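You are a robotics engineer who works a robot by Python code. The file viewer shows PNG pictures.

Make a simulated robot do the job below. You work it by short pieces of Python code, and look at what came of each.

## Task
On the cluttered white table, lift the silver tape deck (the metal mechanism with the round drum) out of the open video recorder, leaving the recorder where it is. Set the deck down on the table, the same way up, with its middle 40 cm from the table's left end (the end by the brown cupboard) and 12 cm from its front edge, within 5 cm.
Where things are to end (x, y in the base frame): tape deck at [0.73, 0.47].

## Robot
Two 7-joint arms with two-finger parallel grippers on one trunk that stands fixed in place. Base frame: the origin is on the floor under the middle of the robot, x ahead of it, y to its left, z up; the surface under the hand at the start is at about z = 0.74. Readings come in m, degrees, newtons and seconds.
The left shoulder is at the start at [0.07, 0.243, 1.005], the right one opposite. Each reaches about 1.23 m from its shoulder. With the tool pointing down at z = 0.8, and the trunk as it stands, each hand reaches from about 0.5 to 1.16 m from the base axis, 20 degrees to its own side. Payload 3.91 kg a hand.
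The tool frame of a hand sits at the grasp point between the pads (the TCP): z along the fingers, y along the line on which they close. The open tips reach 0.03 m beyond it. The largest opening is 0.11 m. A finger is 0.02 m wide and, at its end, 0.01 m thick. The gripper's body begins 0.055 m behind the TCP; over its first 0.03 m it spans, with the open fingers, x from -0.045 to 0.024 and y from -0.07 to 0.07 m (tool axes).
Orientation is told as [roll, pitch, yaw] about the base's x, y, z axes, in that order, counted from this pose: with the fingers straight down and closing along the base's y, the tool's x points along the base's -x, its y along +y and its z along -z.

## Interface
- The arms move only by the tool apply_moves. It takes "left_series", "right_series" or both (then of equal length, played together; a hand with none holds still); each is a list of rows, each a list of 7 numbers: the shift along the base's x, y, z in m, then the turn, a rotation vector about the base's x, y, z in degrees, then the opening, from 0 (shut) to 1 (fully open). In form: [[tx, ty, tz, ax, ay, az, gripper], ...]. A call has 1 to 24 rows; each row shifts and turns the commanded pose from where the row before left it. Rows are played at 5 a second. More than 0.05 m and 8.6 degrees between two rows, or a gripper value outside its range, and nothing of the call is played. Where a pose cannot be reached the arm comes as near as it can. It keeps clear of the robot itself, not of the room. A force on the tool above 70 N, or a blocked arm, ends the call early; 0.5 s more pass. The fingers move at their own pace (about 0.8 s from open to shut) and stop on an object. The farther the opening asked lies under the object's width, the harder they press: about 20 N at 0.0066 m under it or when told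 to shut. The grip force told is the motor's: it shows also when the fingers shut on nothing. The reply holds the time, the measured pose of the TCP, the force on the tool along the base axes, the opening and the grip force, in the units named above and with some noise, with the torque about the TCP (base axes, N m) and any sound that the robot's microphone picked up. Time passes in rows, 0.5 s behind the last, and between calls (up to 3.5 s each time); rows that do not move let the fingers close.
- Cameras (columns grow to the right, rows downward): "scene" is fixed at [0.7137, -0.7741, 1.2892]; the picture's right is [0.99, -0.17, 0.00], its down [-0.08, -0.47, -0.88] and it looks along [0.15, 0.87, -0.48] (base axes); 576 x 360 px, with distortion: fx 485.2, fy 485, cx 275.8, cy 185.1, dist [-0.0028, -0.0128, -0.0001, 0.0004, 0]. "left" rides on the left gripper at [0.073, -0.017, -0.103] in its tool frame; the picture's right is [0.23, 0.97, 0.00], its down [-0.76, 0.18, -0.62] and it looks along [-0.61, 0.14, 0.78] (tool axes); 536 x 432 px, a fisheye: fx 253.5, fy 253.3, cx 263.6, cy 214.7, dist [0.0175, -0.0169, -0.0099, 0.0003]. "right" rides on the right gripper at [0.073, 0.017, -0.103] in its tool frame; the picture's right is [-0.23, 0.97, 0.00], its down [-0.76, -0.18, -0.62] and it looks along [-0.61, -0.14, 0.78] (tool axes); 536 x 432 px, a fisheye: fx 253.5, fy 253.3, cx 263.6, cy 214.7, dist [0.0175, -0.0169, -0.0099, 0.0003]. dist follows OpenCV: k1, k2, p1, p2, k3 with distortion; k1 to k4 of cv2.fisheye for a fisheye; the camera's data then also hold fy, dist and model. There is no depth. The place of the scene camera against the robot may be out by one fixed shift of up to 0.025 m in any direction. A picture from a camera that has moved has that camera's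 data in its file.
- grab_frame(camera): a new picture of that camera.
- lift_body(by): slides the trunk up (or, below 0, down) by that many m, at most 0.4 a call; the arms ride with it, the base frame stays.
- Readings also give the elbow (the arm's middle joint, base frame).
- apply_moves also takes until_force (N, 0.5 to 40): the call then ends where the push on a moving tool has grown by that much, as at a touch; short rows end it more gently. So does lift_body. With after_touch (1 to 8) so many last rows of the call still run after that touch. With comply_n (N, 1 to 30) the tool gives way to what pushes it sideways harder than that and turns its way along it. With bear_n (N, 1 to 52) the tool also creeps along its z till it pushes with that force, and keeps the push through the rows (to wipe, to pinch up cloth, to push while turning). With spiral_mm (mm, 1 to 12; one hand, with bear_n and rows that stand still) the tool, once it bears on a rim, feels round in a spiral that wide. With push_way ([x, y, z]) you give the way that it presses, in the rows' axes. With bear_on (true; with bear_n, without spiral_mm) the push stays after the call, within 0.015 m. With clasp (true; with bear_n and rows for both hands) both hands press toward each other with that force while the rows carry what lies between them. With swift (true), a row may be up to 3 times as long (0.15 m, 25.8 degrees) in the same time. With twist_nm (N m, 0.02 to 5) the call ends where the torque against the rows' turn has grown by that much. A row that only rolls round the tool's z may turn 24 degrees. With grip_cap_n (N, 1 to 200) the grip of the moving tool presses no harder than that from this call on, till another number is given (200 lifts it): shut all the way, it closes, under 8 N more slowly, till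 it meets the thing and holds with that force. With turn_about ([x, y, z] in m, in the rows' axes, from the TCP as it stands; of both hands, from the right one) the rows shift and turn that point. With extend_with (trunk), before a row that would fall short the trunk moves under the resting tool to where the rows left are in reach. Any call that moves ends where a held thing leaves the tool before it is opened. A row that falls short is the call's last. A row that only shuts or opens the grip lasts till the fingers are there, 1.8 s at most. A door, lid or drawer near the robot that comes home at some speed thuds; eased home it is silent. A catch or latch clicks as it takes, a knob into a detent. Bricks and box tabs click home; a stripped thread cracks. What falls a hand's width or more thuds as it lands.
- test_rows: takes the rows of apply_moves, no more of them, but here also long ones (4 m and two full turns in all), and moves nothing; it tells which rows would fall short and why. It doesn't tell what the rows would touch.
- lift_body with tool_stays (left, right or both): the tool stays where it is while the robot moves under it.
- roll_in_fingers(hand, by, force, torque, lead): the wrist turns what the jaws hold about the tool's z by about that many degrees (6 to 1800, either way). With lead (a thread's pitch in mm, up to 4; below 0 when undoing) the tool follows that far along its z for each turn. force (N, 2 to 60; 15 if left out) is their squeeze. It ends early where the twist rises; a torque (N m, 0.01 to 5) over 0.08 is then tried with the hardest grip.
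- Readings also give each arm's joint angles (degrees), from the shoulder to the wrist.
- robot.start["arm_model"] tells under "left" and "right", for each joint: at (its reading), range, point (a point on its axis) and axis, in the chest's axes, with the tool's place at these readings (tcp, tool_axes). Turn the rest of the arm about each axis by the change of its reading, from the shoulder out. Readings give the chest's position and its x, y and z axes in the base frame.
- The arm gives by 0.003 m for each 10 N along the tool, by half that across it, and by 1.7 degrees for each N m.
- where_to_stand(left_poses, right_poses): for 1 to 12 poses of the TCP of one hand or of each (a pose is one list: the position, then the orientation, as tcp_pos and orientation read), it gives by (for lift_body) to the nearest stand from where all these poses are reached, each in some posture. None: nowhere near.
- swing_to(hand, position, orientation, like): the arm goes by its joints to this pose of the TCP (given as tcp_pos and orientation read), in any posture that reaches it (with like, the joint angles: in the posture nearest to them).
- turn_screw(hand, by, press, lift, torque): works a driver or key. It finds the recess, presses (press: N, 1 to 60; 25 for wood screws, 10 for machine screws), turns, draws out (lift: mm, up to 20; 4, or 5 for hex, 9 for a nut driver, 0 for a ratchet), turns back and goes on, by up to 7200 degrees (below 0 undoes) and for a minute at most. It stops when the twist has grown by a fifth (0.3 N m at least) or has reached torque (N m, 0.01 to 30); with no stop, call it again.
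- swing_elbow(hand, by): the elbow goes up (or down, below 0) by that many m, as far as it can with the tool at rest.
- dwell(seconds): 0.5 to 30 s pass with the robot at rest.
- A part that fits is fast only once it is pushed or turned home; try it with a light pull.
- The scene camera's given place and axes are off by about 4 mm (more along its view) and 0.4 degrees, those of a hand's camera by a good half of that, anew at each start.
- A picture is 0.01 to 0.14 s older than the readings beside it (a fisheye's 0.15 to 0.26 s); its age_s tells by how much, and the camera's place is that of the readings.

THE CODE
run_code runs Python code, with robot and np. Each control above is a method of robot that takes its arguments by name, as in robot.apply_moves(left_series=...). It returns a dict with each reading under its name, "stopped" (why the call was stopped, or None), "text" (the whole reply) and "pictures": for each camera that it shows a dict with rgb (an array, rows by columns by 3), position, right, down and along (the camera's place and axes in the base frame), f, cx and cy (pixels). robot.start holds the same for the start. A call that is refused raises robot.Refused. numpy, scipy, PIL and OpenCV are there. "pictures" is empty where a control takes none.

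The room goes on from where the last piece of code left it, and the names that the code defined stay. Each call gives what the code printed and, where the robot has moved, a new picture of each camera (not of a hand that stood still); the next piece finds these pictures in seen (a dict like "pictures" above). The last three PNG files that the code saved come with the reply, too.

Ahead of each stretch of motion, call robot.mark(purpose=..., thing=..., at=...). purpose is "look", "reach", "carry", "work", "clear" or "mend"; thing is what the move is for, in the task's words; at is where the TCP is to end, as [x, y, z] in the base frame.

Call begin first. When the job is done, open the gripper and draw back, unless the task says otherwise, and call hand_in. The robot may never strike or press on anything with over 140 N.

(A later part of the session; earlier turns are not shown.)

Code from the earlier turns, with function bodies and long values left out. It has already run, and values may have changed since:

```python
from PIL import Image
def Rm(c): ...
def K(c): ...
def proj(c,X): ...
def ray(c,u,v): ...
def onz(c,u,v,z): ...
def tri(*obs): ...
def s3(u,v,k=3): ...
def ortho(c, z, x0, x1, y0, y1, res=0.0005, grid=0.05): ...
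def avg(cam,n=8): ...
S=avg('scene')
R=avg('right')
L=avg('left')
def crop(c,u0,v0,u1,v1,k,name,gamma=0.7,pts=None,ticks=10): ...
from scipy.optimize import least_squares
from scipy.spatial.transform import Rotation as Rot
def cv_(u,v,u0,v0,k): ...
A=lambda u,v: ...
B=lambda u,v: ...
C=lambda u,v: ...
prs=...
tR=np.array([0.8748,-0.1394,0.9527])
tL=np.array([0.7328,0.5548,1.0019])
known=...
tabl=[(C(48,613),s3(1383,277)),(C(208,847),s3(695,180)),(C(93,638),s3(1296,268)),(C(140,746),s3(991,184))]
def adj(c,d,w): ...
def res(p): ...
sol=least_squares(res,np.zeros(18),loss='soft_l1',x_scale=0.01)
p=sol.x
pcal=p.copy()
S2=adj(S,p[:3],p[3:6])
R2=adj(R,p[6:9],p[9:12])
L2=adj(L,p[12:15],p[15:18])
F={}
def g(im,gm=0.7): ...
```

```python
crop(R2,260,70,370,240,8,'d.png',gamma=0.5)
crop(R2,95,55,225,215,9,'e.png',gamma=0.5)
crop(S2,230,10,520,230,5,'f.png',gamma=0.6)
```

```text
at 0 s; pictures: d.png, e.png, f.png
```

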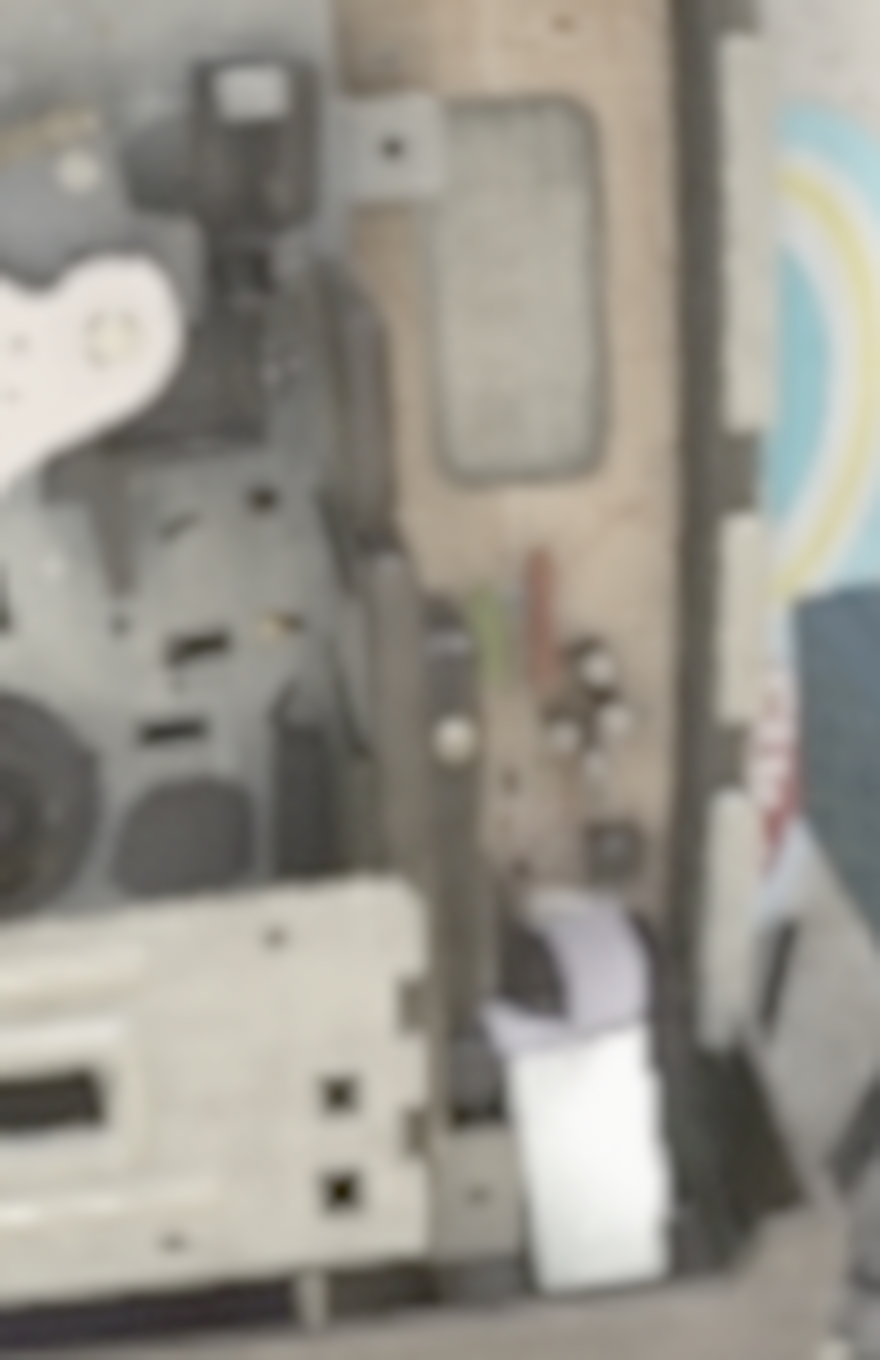

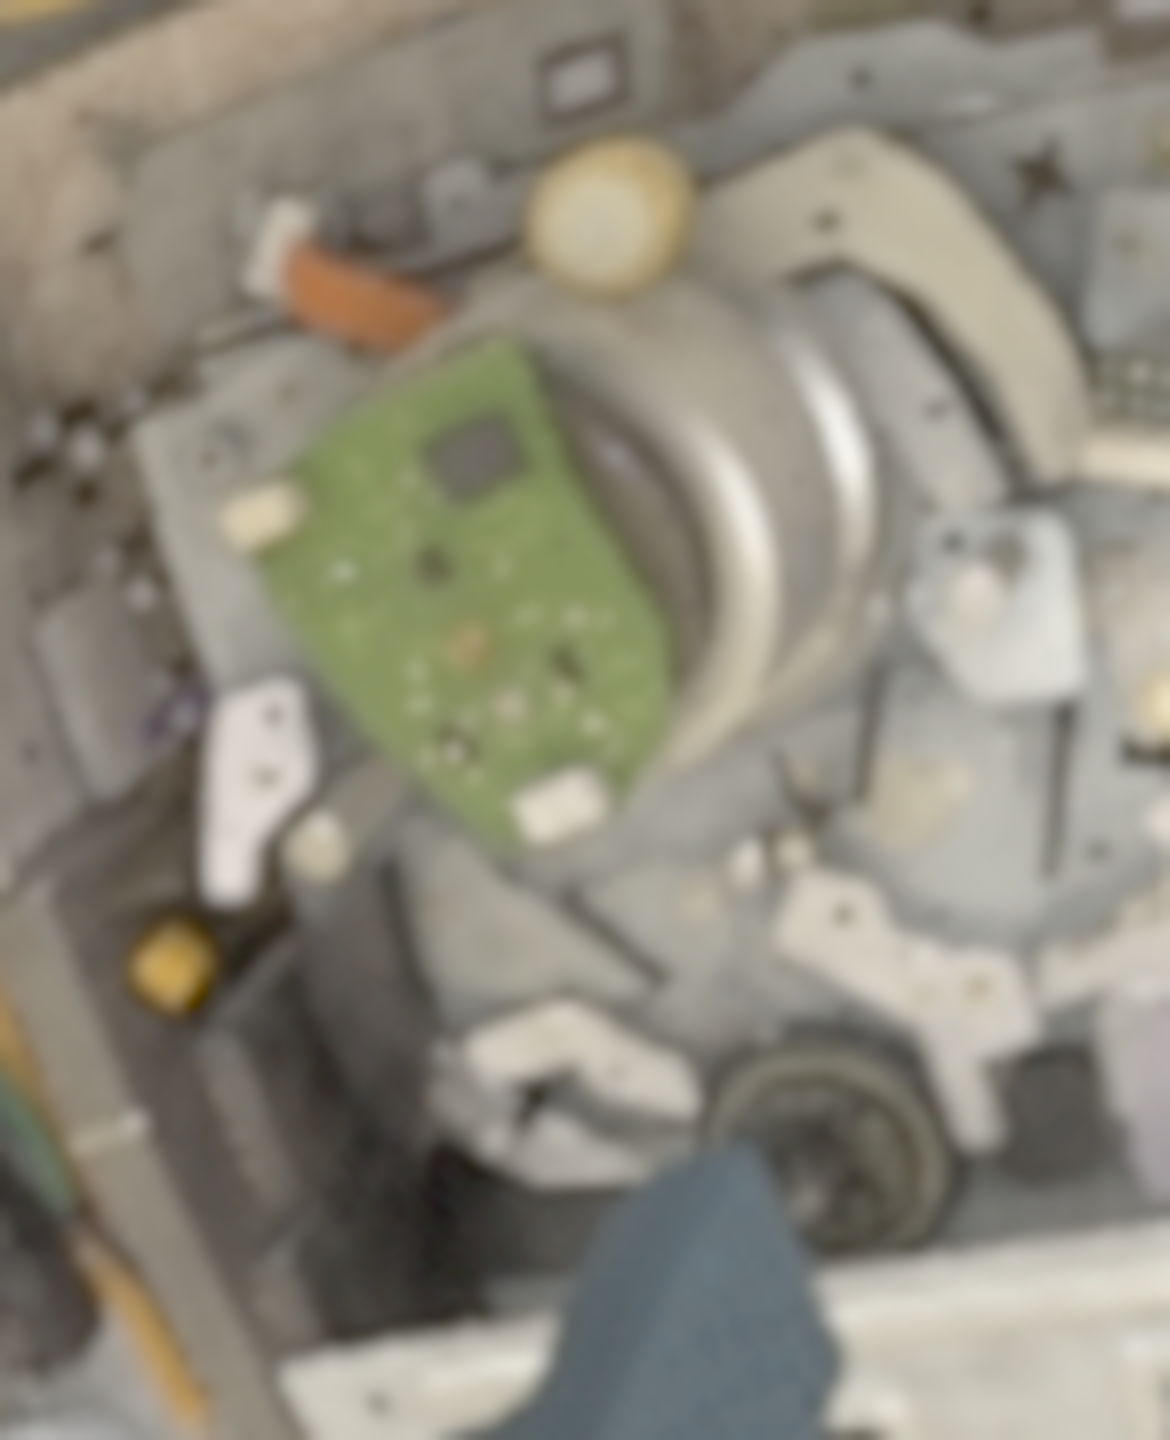

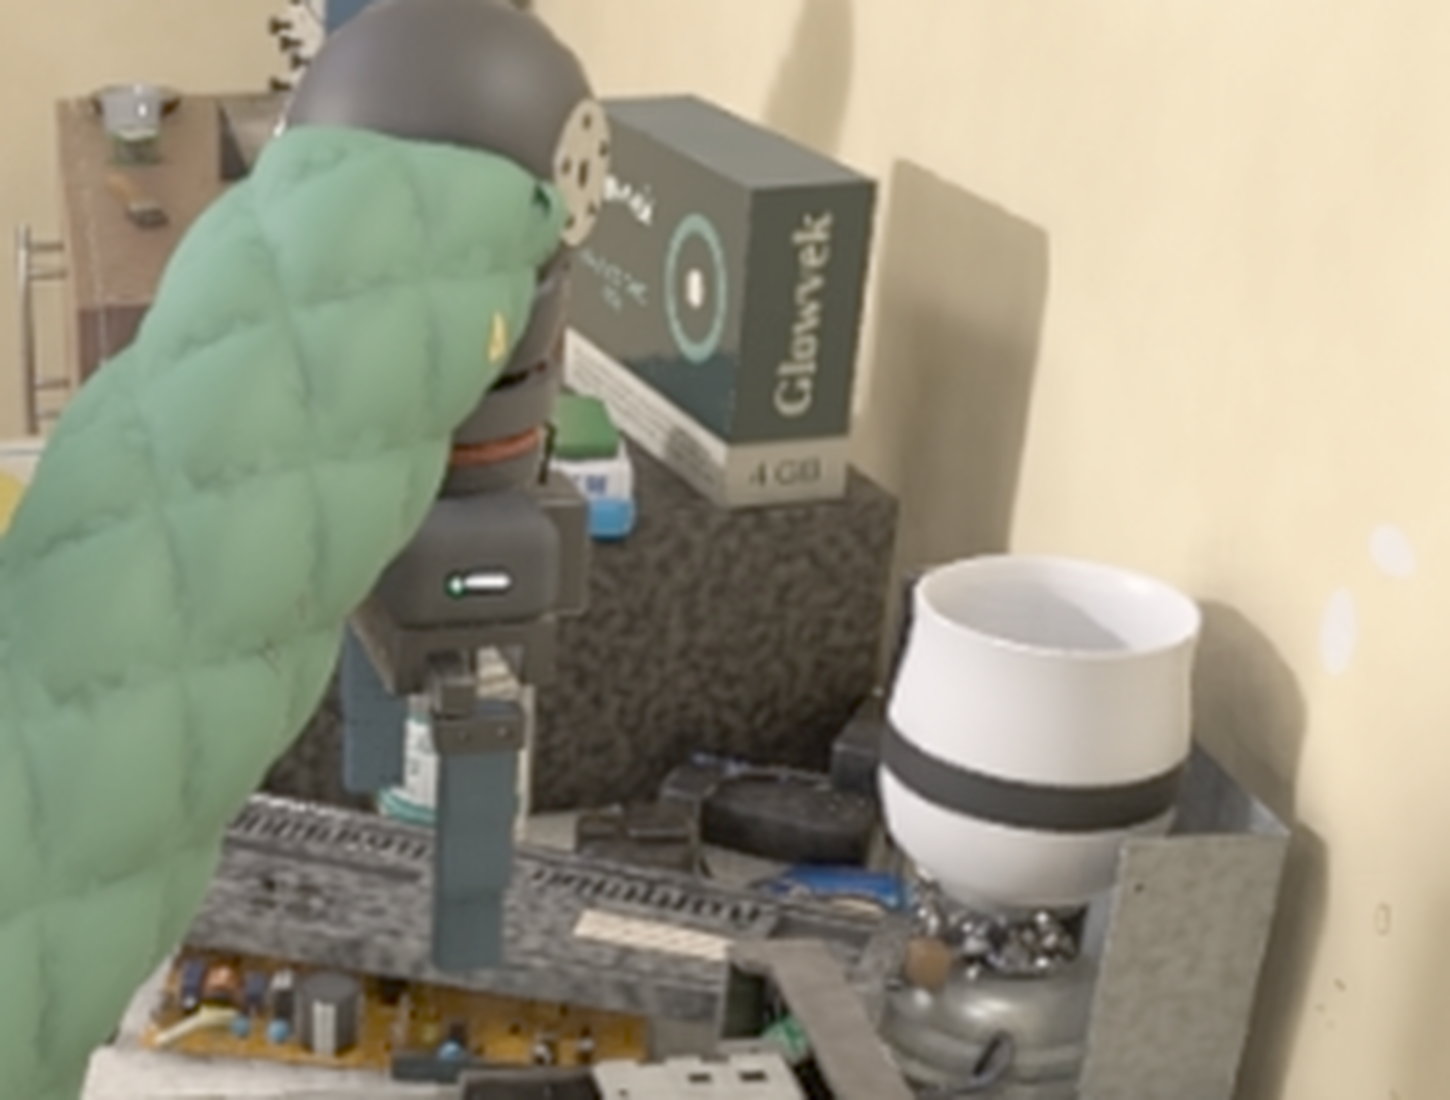

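```python
a_=lambda u,v:cv_(u,v,290,205,16); d_=lambda u,v:cv_(u,v,260,70,8); e_=lambda u,v:cv_(u,v,95,55,9); f_=lambda u,v:cv_(u,v,230,10,5); b_=lambda u,v:cv_(u,v,275,265,9)
print('wall top corner',tri((S2,*a_(522,322)),(R2,*d_(388,555))))
print('wall low corner',tri((S2,*a_(255,410)),(R2,*d_(365,310))))
print('block top corner',tri((S2,*a_(905,600)),(R2,*d_(305,715))))
print('wall foot',onz(S2,*a_(520,655),0.774),onz(S2,*a_(880,640),0.774))
for z in (0.812,0.816):
    print('wall top edges',z,[onz(R2,*d_(*q),z).round(4) for q in[(370,560),(408,560),(385,860),(432,860),(478,860)]])
print('gold stud',[onz(R2,*d_(453,737),z).round(4) for z in(0.78,0.79,0.80)])
print('bottle base',tri((S2,*f_(400,805)),(R2,*s3(1440,430))))
print('book corner',tri((S2,*f_(618,455)),(L2,*s3(108,668))))
print('cover corner',onz(L2,*s3(72,302),0.74),onz(L2,*s3(182,388),0.78))
print('gun tip',tri((S2,*s3(1492,885)),(R2,*s3(255,930))))
print('box far top corner',onz(S2,*f_(895,500),0.9),onz(S2,*f_(880,800),0.74))
# drum overlay
def circ(c,r,n,N=40):
    n=np.array(n)/np.linalg.norm(n);u=np.cross(n,[1,0,0]);u/=np.linalg.norm(u);v=np.cross(n,u)
    return [np.array(c)+r*(np.cos(t)*u+np.sin(t)*v) for t in np.linspace(0,2*np.pi,N,endpoint=False)]
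n=np.array([0.055,-0.12,1]);c0=np.array([0.8425,-0.2555,0.8155])
pts=circ(c0-n*0.009,0.031,n)+circ(c0-n*0.032,0.033,n)
crop(R2,95,55,225,215,8,'e.png',gamma=0.6,pts=pts)
crop(S2,270,260,350,335,14,'a.png',gamma=0.6,pts=pts)
crop(R2,380,60,536,300,5,'b.png',gamma=0.6)
```

```text
wall top corner (array([ 0.90268671, -0.10163988,  0.81827328]), [np.float64(0.0006013794428405142), np.float64(0.0006013794428407272)])
wall low corner (array([ 0.87378255, -0.09830166,  0.8081295 ]), [np.float64(0.0007319411667724661), np.float64(0.000731941166772541)])
block top corner (array([ 0.94223284, -0.11448021,  0.78415482]), [np.float64(0.00269500851055616), np.float64(0.0026950085105560484)])
wall foot [ 0.90478881 -0.10167373  0.774     ] [ 0.94506752 -0.10611998  0.774     ]
wall top edges 0.812 [array([ 0.9049, -0.1034,  0.812 ]), array([ 0.9059, -0.0985,  0.812 ]), array([ 0.9497, -0.108 ,  0.812 ]), array([ 0.9511, -0.1015,  0.812 ]), array([ 0.9525, -0.095 ,  0.812 ])]
wall top edges 0.816 [array([ 0.9032, -0.1037,  0.816 ]), array([ 0.9042, -0.0989,  0.816 ]), array([ 0.9473, -0.1082,  0.816 ]), array([ 0.9486, -0.1018,  0.816 ]), array([ 0.95  , -0.0955,  0.816 ])]
gold stud [array([ 0.9497, -0.0926,  0.78  ]), array([ 0.9443, -0.0937,  0.79  ]), array([ 0.939 , -0.0948,  0.8   ])]
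bottle base (array([0.9410233 , 0.1414433 , 0.80231877]), [np.float64(0.0031646530575340113), np.float64(0.003164653057533906)])
book corner (array([1.00404173, 0.1787577 , 0.89841333]), [np.float64(0.05647512328876466), np.float64(0.056475123288764716)])
cover corner [0.7704103  0.07724789 0.74      ] [0.81306655 0.22905328 0.78      ]
gun tip (array([ 1.01074284, -0.42697346,  0.92328261]), [np.float64(0.00016640585771333122), np.float64(0.00016640585771319057)])
box far top corner [1.18659733 0.21145197 0.9       ] [1.20282269 0.21909167 0.74      ]
at 0 s; pictures: e.png, a.png, b.png
```

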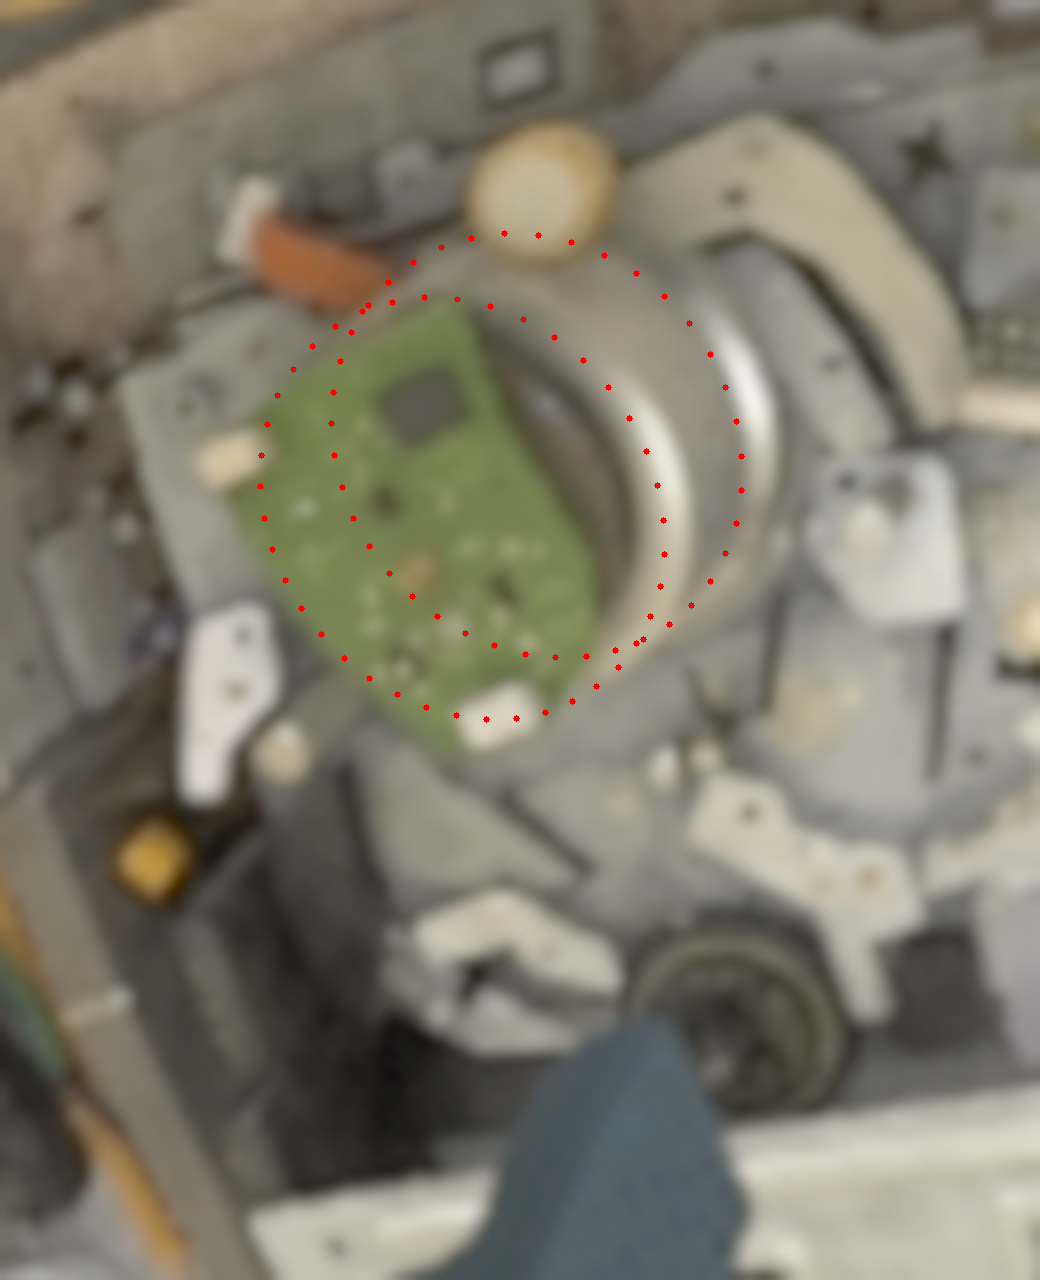

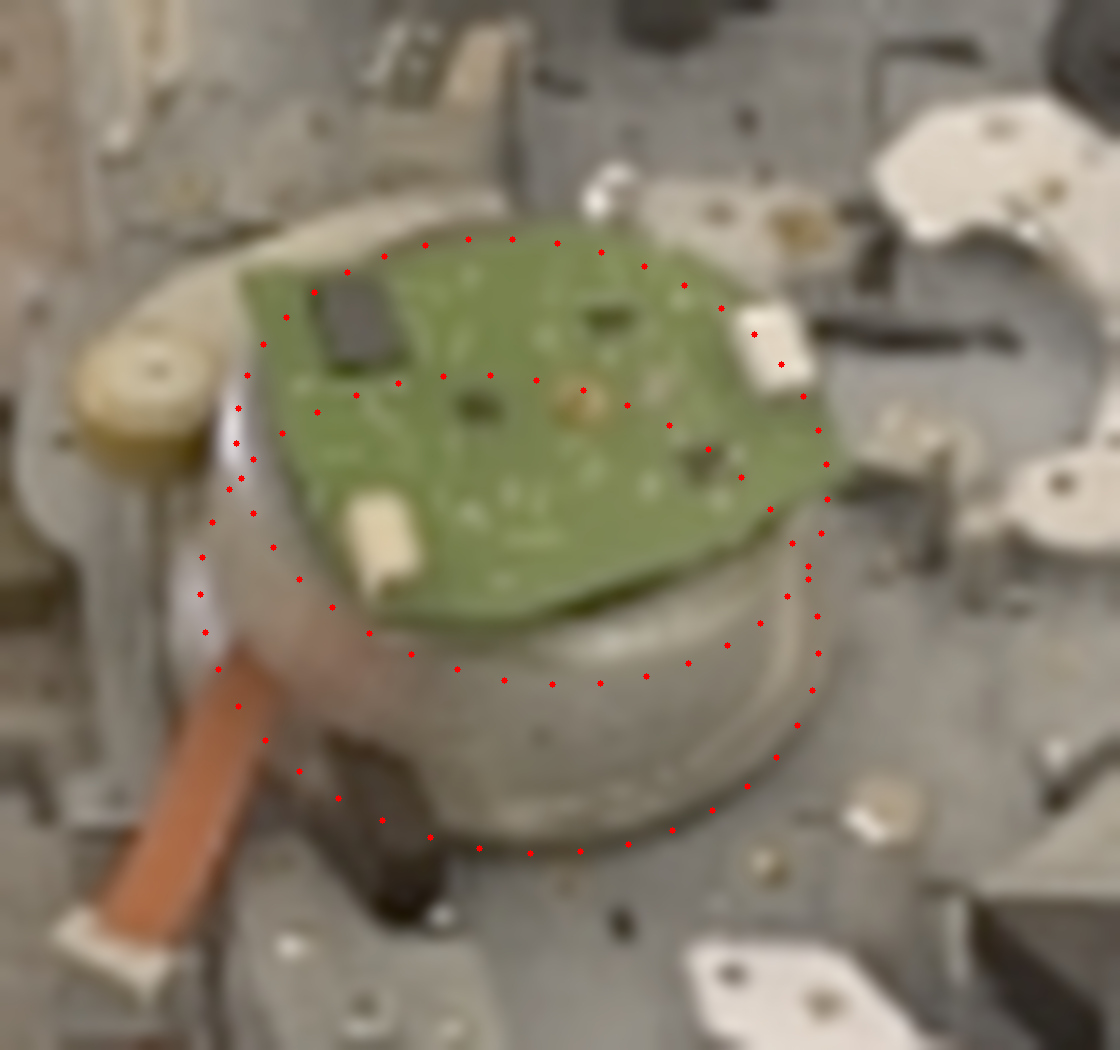

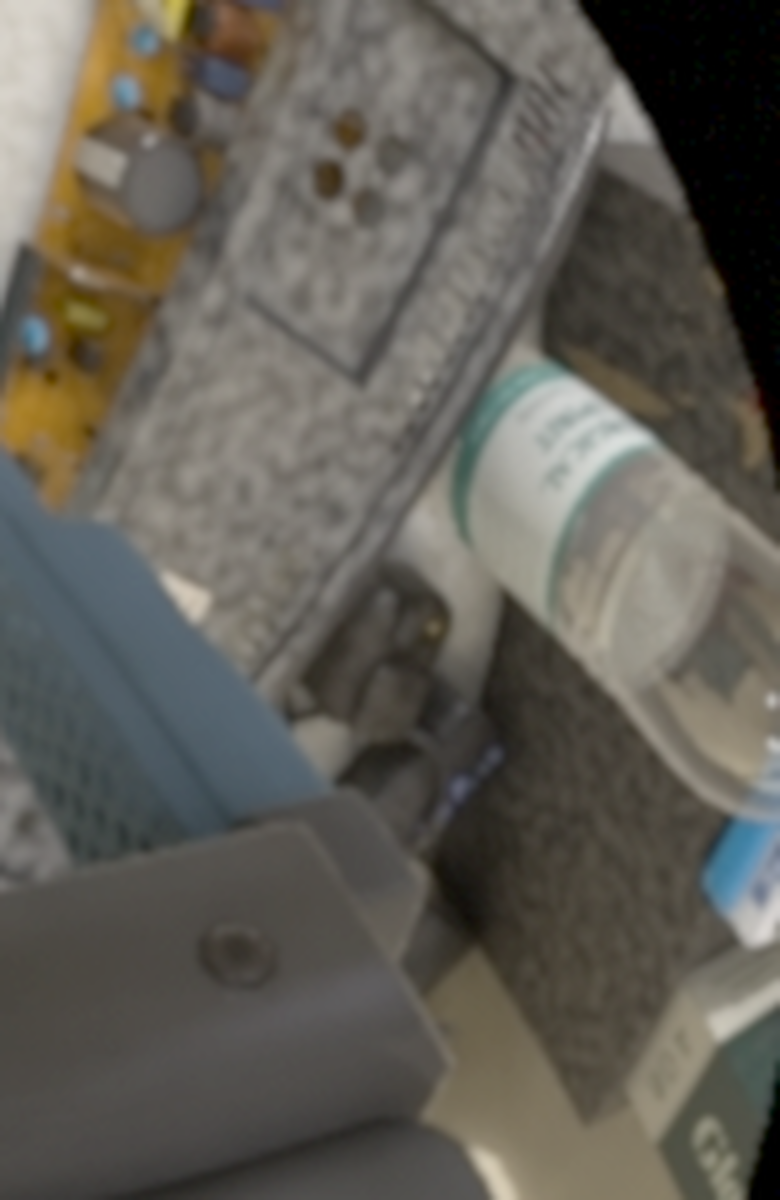

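```python
from scipy.interpolate import CubicSpline
def eul(o): return Rot.from_euler('xyz',o,degrees=True)
def prof(n,ramp=0.3):
    t=np.linspace(0,1,2001);v=np.minimum(1,np.minimum(t,1-t)/ramp);v=0.5-0.5*np.cos(np.pi*v);s=np.cumsum(v);s=(s-s[0])/(s[-1]-s[0])
    return np.interp(np.linspace(0,1,n+1),t,s)
def bez(ctrl,N=600):
    ctrl=np.array(ctrl,float);t=np.linspace(0,1,N)[:,None,None];Q=np.repeat(ctrl[None],N,0)
    while Q.shape[1]>1: Q=(1-t)*Q[:,:-1]+t*Q[:,1:]
    return Q[:,0]
def rows(curve,o0,o1,g0,g1,n,ramp=0.3):
    curve=np.array(curve,float);d=np.r_[0,np.cumsum(np.linalg.norm(np.diff(curve,axis=0),axis=1))];s=prof(n,ramp)
    Pn=np.stack([np.interp(s*d[-1],d,curve[:,i]) for i in range(3)],1)
    w=(eul(o1)*eul(o0).inv()).as_rotvec(degrees=True)
    return [[*map(float,Pn[i+1]-Pn[i]),*map(float,w*(s[i+1]-s[i])),float(g0+(g1-g0)*s[i+1])] for i in range(n)]
def show(r):
    print(r['stopped'])
    print(r['text'])
st=robot.start
pL=np.array([0.920,-0.103,0.895]);oL=[0,0,-4.5]
pR=np.array([0.841,-0.2625,0.895]);oR=[6.5,0,-4.5]
cl=bez([st['left_tcp_pos'],[0.74,0.25,1.0],[0.74,-0.06,0.99],[0.90,-0.10,0.96],pL])
cr=bez([st['right_tcp_pos'],[0.85,-0.26,0.96],pR])
print(cl[::60].round(3))
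lr=rows(cl,st['left_orientation'],oL,1,0.32,22,0.25)
rr=rows(cr,st['right_orientation'],oR,1,0.78,14)+[[0,0,0,0,0,0,0.78]]*8
print(max(np.linalg.norm(r[:3]) for r in lr))
t=robot.test_rows(left_series=lr,right_series=rr);print(t['text'])
# whole job, coarse
def one(p0,o0,p1,o1,g): return [*map(float,np.array(p1)-np.array(p0)),*map(float,(eul(o1)*eul(o0).inv()).as_rotvec(degrees=True)),g]
def coarse(h,p,o,g,dn):
    return [one(st[h+'_tcp_pos'],st[h+'_orientation'],p,o,g),dn+[0,0,0,g],[0,0,0.08,0,0,0,g],[-0.2,0.1,0,0,0,0,g],[0.02,0.585,0,0,0,0,g],[0,0,-0.1,0,0,0,g]]
t=robot.test_rows(left_series=coarse('left',pL,oL,0.32,[0,0,-0.072]),right_series=coarse('right',pR,oR,0.78,[0,0.009,-0.08]));print(t['text'])
```

```text
[[ 0.733  0.555  1.002]
 [ 0.736  0.433  1.001]
 [ 0.741  0.317  0.998]
 [ 0.752  0.211  0.994]
 [ 0.768  0.119  0.988]
 [ 0.791  0.043  0.98 ]
 [ 0.819 -0.017  0.969]
 [ 0.849 -0.059  0.956]
 [ 0.88  -0.085  0.939]
 [ 0.905 -0.099  0.919]]
0.045236727144788665
every row is in reach
every row is in reach
at 0 s; pictures: scene
```

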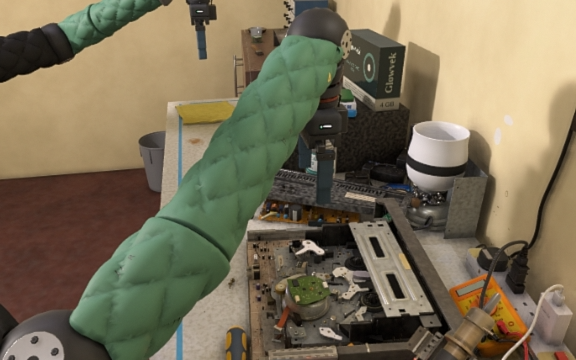

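```python
robot.mark(purpose="reach",thing="tape deck",at=[0.920,-0.103,0.822])
r=robot.apply_moves(left_series=lr,right_series=rr);show(r)
```

```text
None
clock: 5.5
left_tcp_pos: [0.9167, -0.1035, 0.8973]
left_orientation: [0.3, -0.1, -4.6]
left_contact_force: [0.4, 0.6, 0.1]
left_ft_torque: [0.01, -0.02, 0.01]
left_gripper_width: 0.0351
left_gripper_force: 0.1
left_joint angles: [92.8, 9.7, -83.8, 67.2, 89.3, -97.0, 53.0]
left_elbow: [0.6104, 0.298, 1.0345]
right_tcp_pos: [0.8413, -0.2622, 0.8981]
right_orientation: [6.6, -0.2, -4.1]
right_contact_force: [-0.5, -0.6, 0.4]
right_ft_torque: [-0.03, 0.02, 0.0]
right_gripper_width: 0.0862
right_gripper_force: 0.1
right_joint angles: [84.4, 46.4, -72.1, 94.3, 90.4, -98.4, 51.8]
right_elbow: [0.4688, -0.61, 0.9786]
left joints allow a turn about the tool's z of: [220.0, -120.0]
right joints allow a turn about the tool's z of: [120.0, -220.0]
trunk travel left (down, up): [-0.45, 0.49]
chest position: [0.0114, -0.0029, 1.0054]
chest axes: [[0.9999, 0.0, -0.0114], [0.0, 1.0, 0.0027], [0.0114, -0.0027, 0.9999]]
at 5 s; pictures: scene, right, left
```

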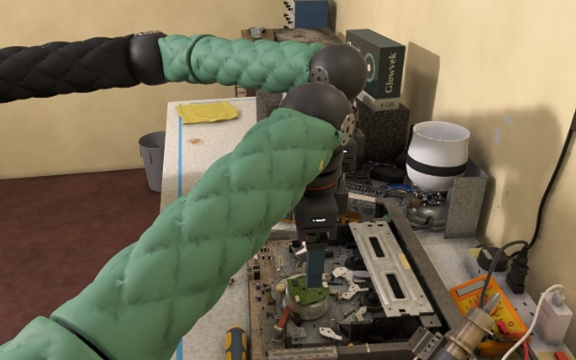

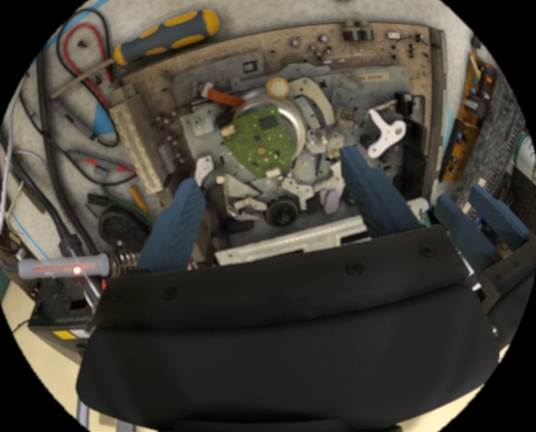

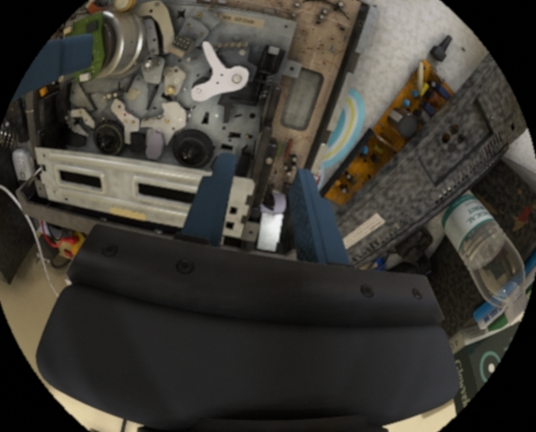

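```python
R1=avg('right');L1=avg('left');S1=adj(avg('scene'),pcal[:3],pcal[3:6])
print(R1['position'],L1['position'])
def tips(p,o,w,dz=0.03):
    Q=eul(o).as_matrix();out=[]
    for s in(-1,1):
        for dx in(-.01,.01):
            for dy in(w/2,w/2+.01): out.append(np.array(p)+Q@[dx,s*dy,-dz])
    return out
gL=np.array([0.920,-0.103,0.824]);gR=np.array([0.841,-0.2535,0.815])
allF=np.array(list(F.values()))
crop(L1,170,30,350,260,6,'a.png',gamma=0.55,pts=list(allF)+tips(gL,oL,0.035))
n=np.array([0.055,-0.12,1])
crop(R1,180,50,370,230,7,'b.png',gamma=0.6,pts=list(allF)+tips(gR,oR,0.086))
crop(L1,20,0,220,200,6,'c.png',gamma=0.6,pts=list(allF)+tips(gR,oR,0.086))
```

```text
[ 0.7687 -0.2524  1.001 ] [ 0.8412 -0.1151  1.0008]
at 5 s; pictures: a.png, b.png, c.png
```

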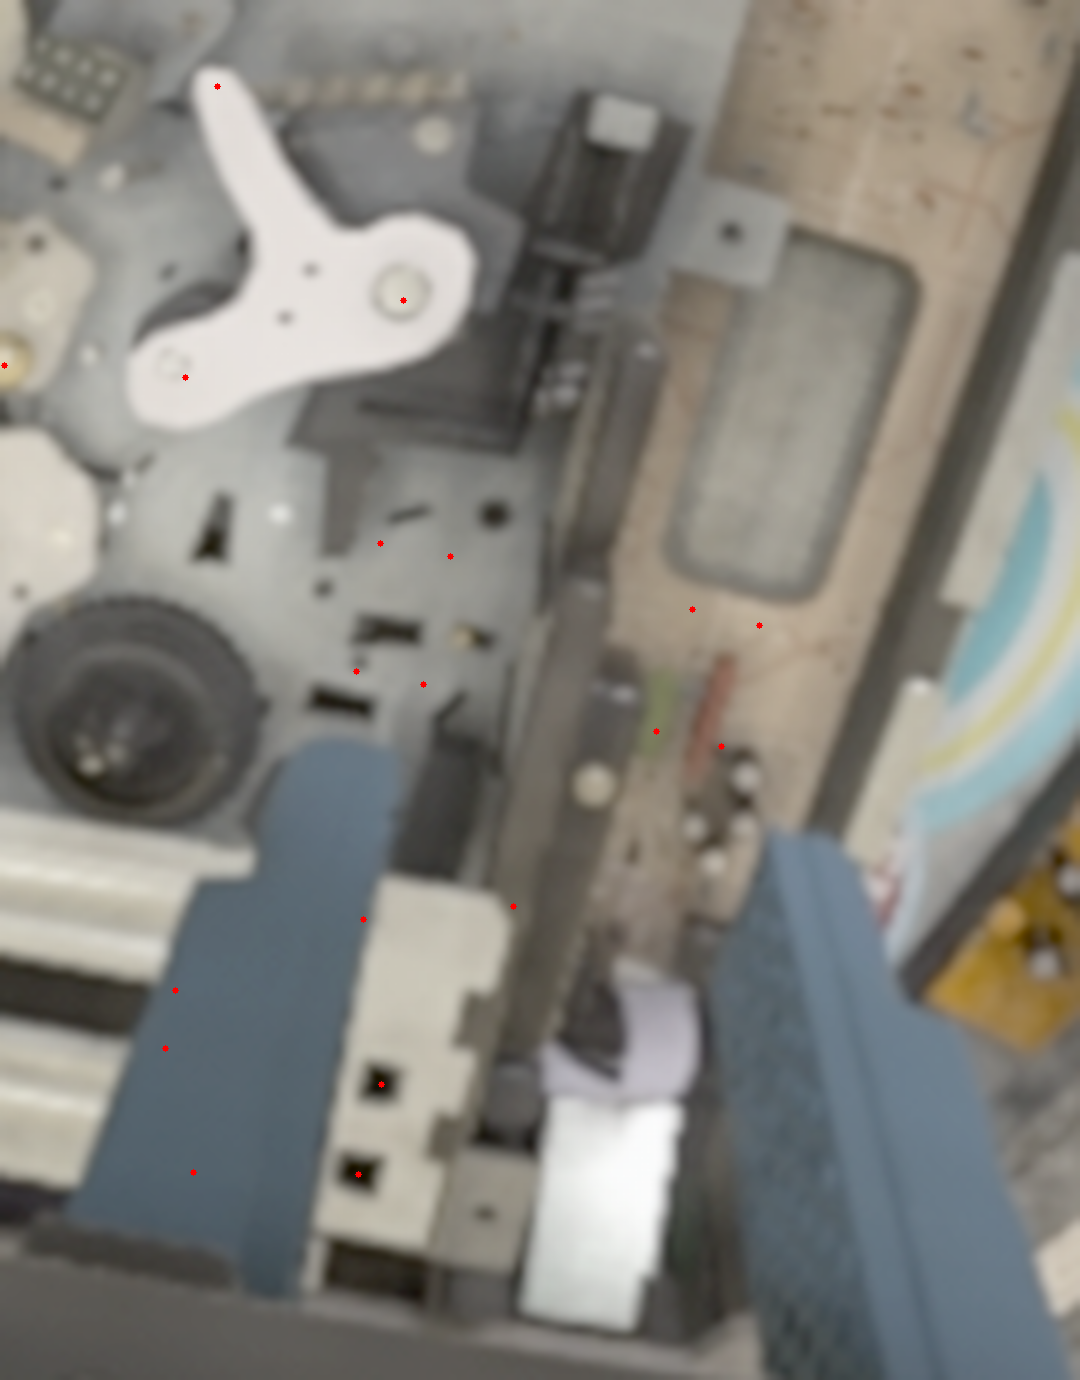

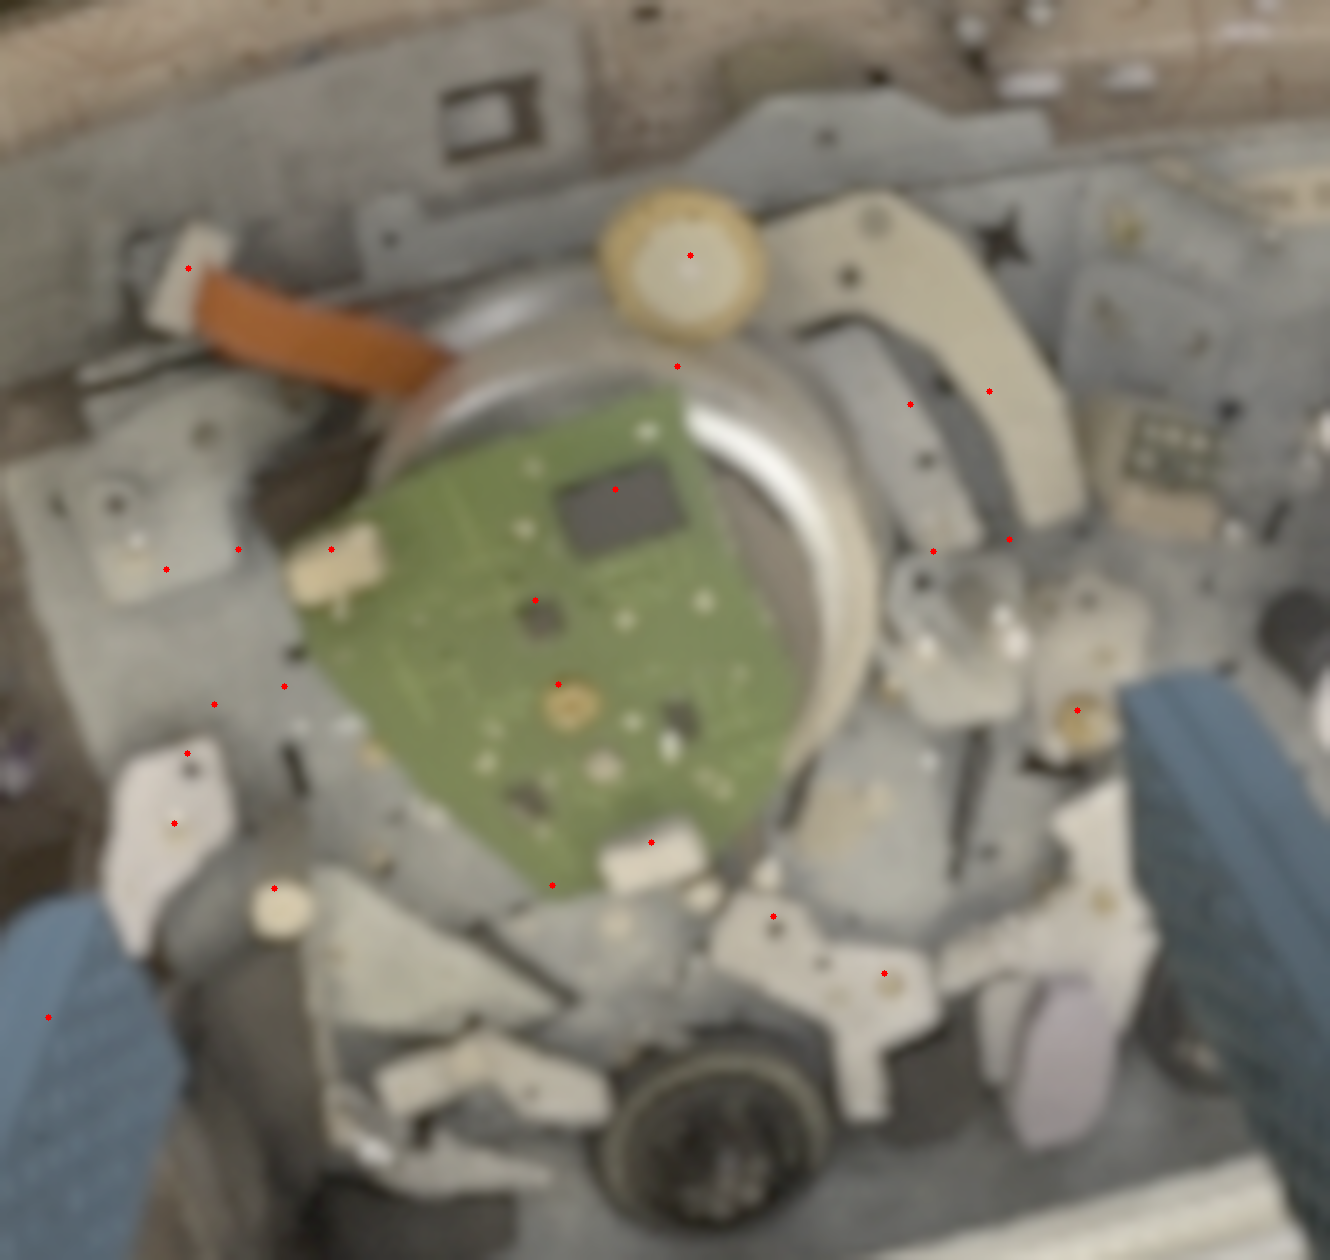

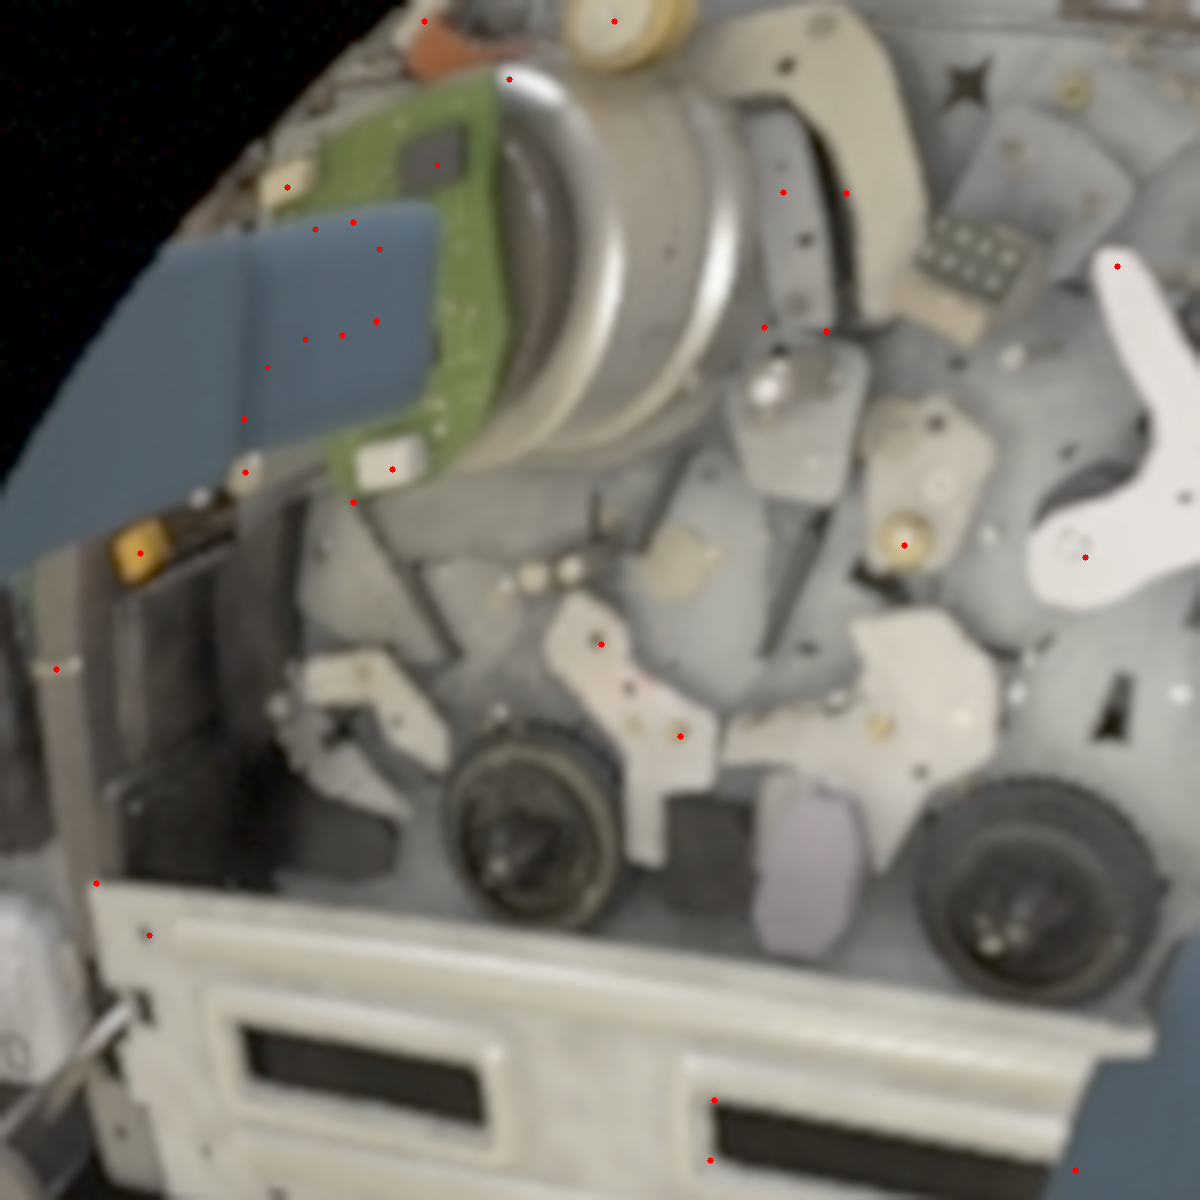

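```python
la=lambda u,v:cv_(u,v,170,30,6); rb=lambda u,v:cv_(u,v,180,50,7); lc=lambda u,v:cv_(u,v,20,0,6)
# align the new views to the measured points
def fit(c,obs):
    def rs(p):
        c2=adj(c,p[:3],p[3:]);return np.r_[np.concatenate([(proj(c2,F[n])[0]-uv)/0.5 for n,uv in obs.items()]),p[:3]/.002,p[3:]/np.radians(.3)]
    s=least_squares(rs,np.zeros(6),x_scale=.01);print(s.x[:3].round(4),np.degrees(s.x[3:]).round(2),np.abs(s.fun).max());return adj(c,s.x[:3],s.x[3:])
L1f=fit(L1,{'lever pivot':la(401,292),'br sq1':la(381,1084),'br sq2':la(359,1173),'gold':lc(904,541),'cam hole':lc(597,640),'cam hole2':lc(679,733),'conn1':lc(388,462),'chip':lc(432,160),'roller':lc(610,15),'br hole NR':lc(146,934),'slot c':lc(710,1160)})
R1f=fit(R1,{'roller':rb(688,270),'chip':rb(620,508),'conn1':rb(653,858),'conn2':rb(335,565),'pcb centre':rb(570,705),'pcb dot':rb(541,617),'wsmall hole':rb(191,769),'cam hole':rb(775,930),'cam hole2':rb(890,984),'gold':rb(1082,722),'stud':rb(282,908)})
print('rail end',tri((L1f,*la(620,692)),(R2,*d_(452,642))))
print('rail stud',tri((L1f,*la(594,785)),(R2,*d_(453,737))))
print('wall top',tri((L1f,*la(590,587)),(R2,*d_(388,555)),(S2,*a_(522,322))))
print('wall edges',[onz(L1f,*la(*q),0.818).round(4) for q in[(562,600),(608,605),(530,720),(575,730),(500,860),(545,865)]])
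print('tan arm hole',tri((R1f,*rb(850,275)),(L1f,*lc(786,66))))
print('tan arm end',tri((R1f,*rb(1030,525)),(L1f,*lc(862,318))))
print('grey plate hole',tri((R1f,*rb(926,460)),(L1f,*lc(805,240))))
print('guide hole',tri((R1f,*rb(923,581)),(L1f,*lc(780,351))))
print('guide pin',tri((R1f,*rb(926,645)),(L1f,*lc(765,388))))
print('inner pin',tri((L1f,*la(463,637)),(R2,*d_(272,626))))
# drum fit on silhouettes: top shoulder
for cy,rr_ in[(-0.252,0.032)]:
    c0=np.array([0.8415,cy,0.80])
    pts=circ(c0+n*0.006,rr_,n)+circ(c0-n*0.012,rr_,n)
    crop(R1f,210,70,330,190,8,'a.png',gamma=0.6,pts=pts)
    crop(L1f,50,0,170,100,9,'b.png',gamma=0.6,pts=pts)
    crop(S2,270,260,350,335,12,'c.png',gamma=0.6,pts=pts)
```

```text
[ 0.0009  0.0004 -0.0012] [-0.09 -0.04 -0.09] 0.9998145099783358
[-0.0014 -0.     -0.0007] [ 0.14  0.12 -0.24] 1.9193050868545924
rail end (array([ 0.91605066, -0.0953577 ,  0.81832155]), [np.float64(0.000491592869499586), np.float64(0.0004915928694995941)])
rail stud (array([ 0.92712208, -0.09730552,  0.82343415]), [np.float64(0.0006087971223684219), np.float64(0.0006087971223684442)])
wall top (array([ 0.90282048, -0.10156216,  0.81821491]), [np.float64(0.00020771878281647163), np.float64(0.0006924538905306171), np.float64(0.0004967961123975852)])
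wall edges [array([ 0.9053, -0.1047,  0.818 ]), array([ 0.9051, -0.0989,  0.818 ]), array([ 0.9223, -0.1063,  0.818 ]), array([ 0.9229, -0.1004,  0.818 ]), array([ 0.9436, -0.1075,  0.818 ]), array([ 0.9435, -0.1013,  0.818 ])]
tan arm hole (array([ 0.81590863, -0.20914964,  0.78635379]), [np.float64(0.00020678625643745656), np.float64(0.00020678625643753777)])
tan arm end (array([ 0.85458839, -0.19423329,  0.78654849]), [np.float64(0.00031731272794233124), np.float64(0.000317312727942094)])
grey plate hole (array([ 0.84289483, -0.20503241,  0.78334487]), [np.float64(0.00013821730922459696), np.float64(0.0001382173092246548)])
guide hole (array([ 0.85978738, -0.20885464,  0.78150349]), [np.float64(5.733056760780006e-05), np.float64(5.733056760783798e-05)])
guide pin (array([ 0.86622837, -0.21054191,  0.78455075]), [np.float64(0.0013085368592685382), np.float64(0.0013085368592686782)])
inner pin (array([ 0.92560729, -0.11660529,  0.78148918]), [np.float64(0.00041286543799566605), np.float64(0.0004128654379953648)])
at 5 s; pictures: a.png, b.png, c.png
```

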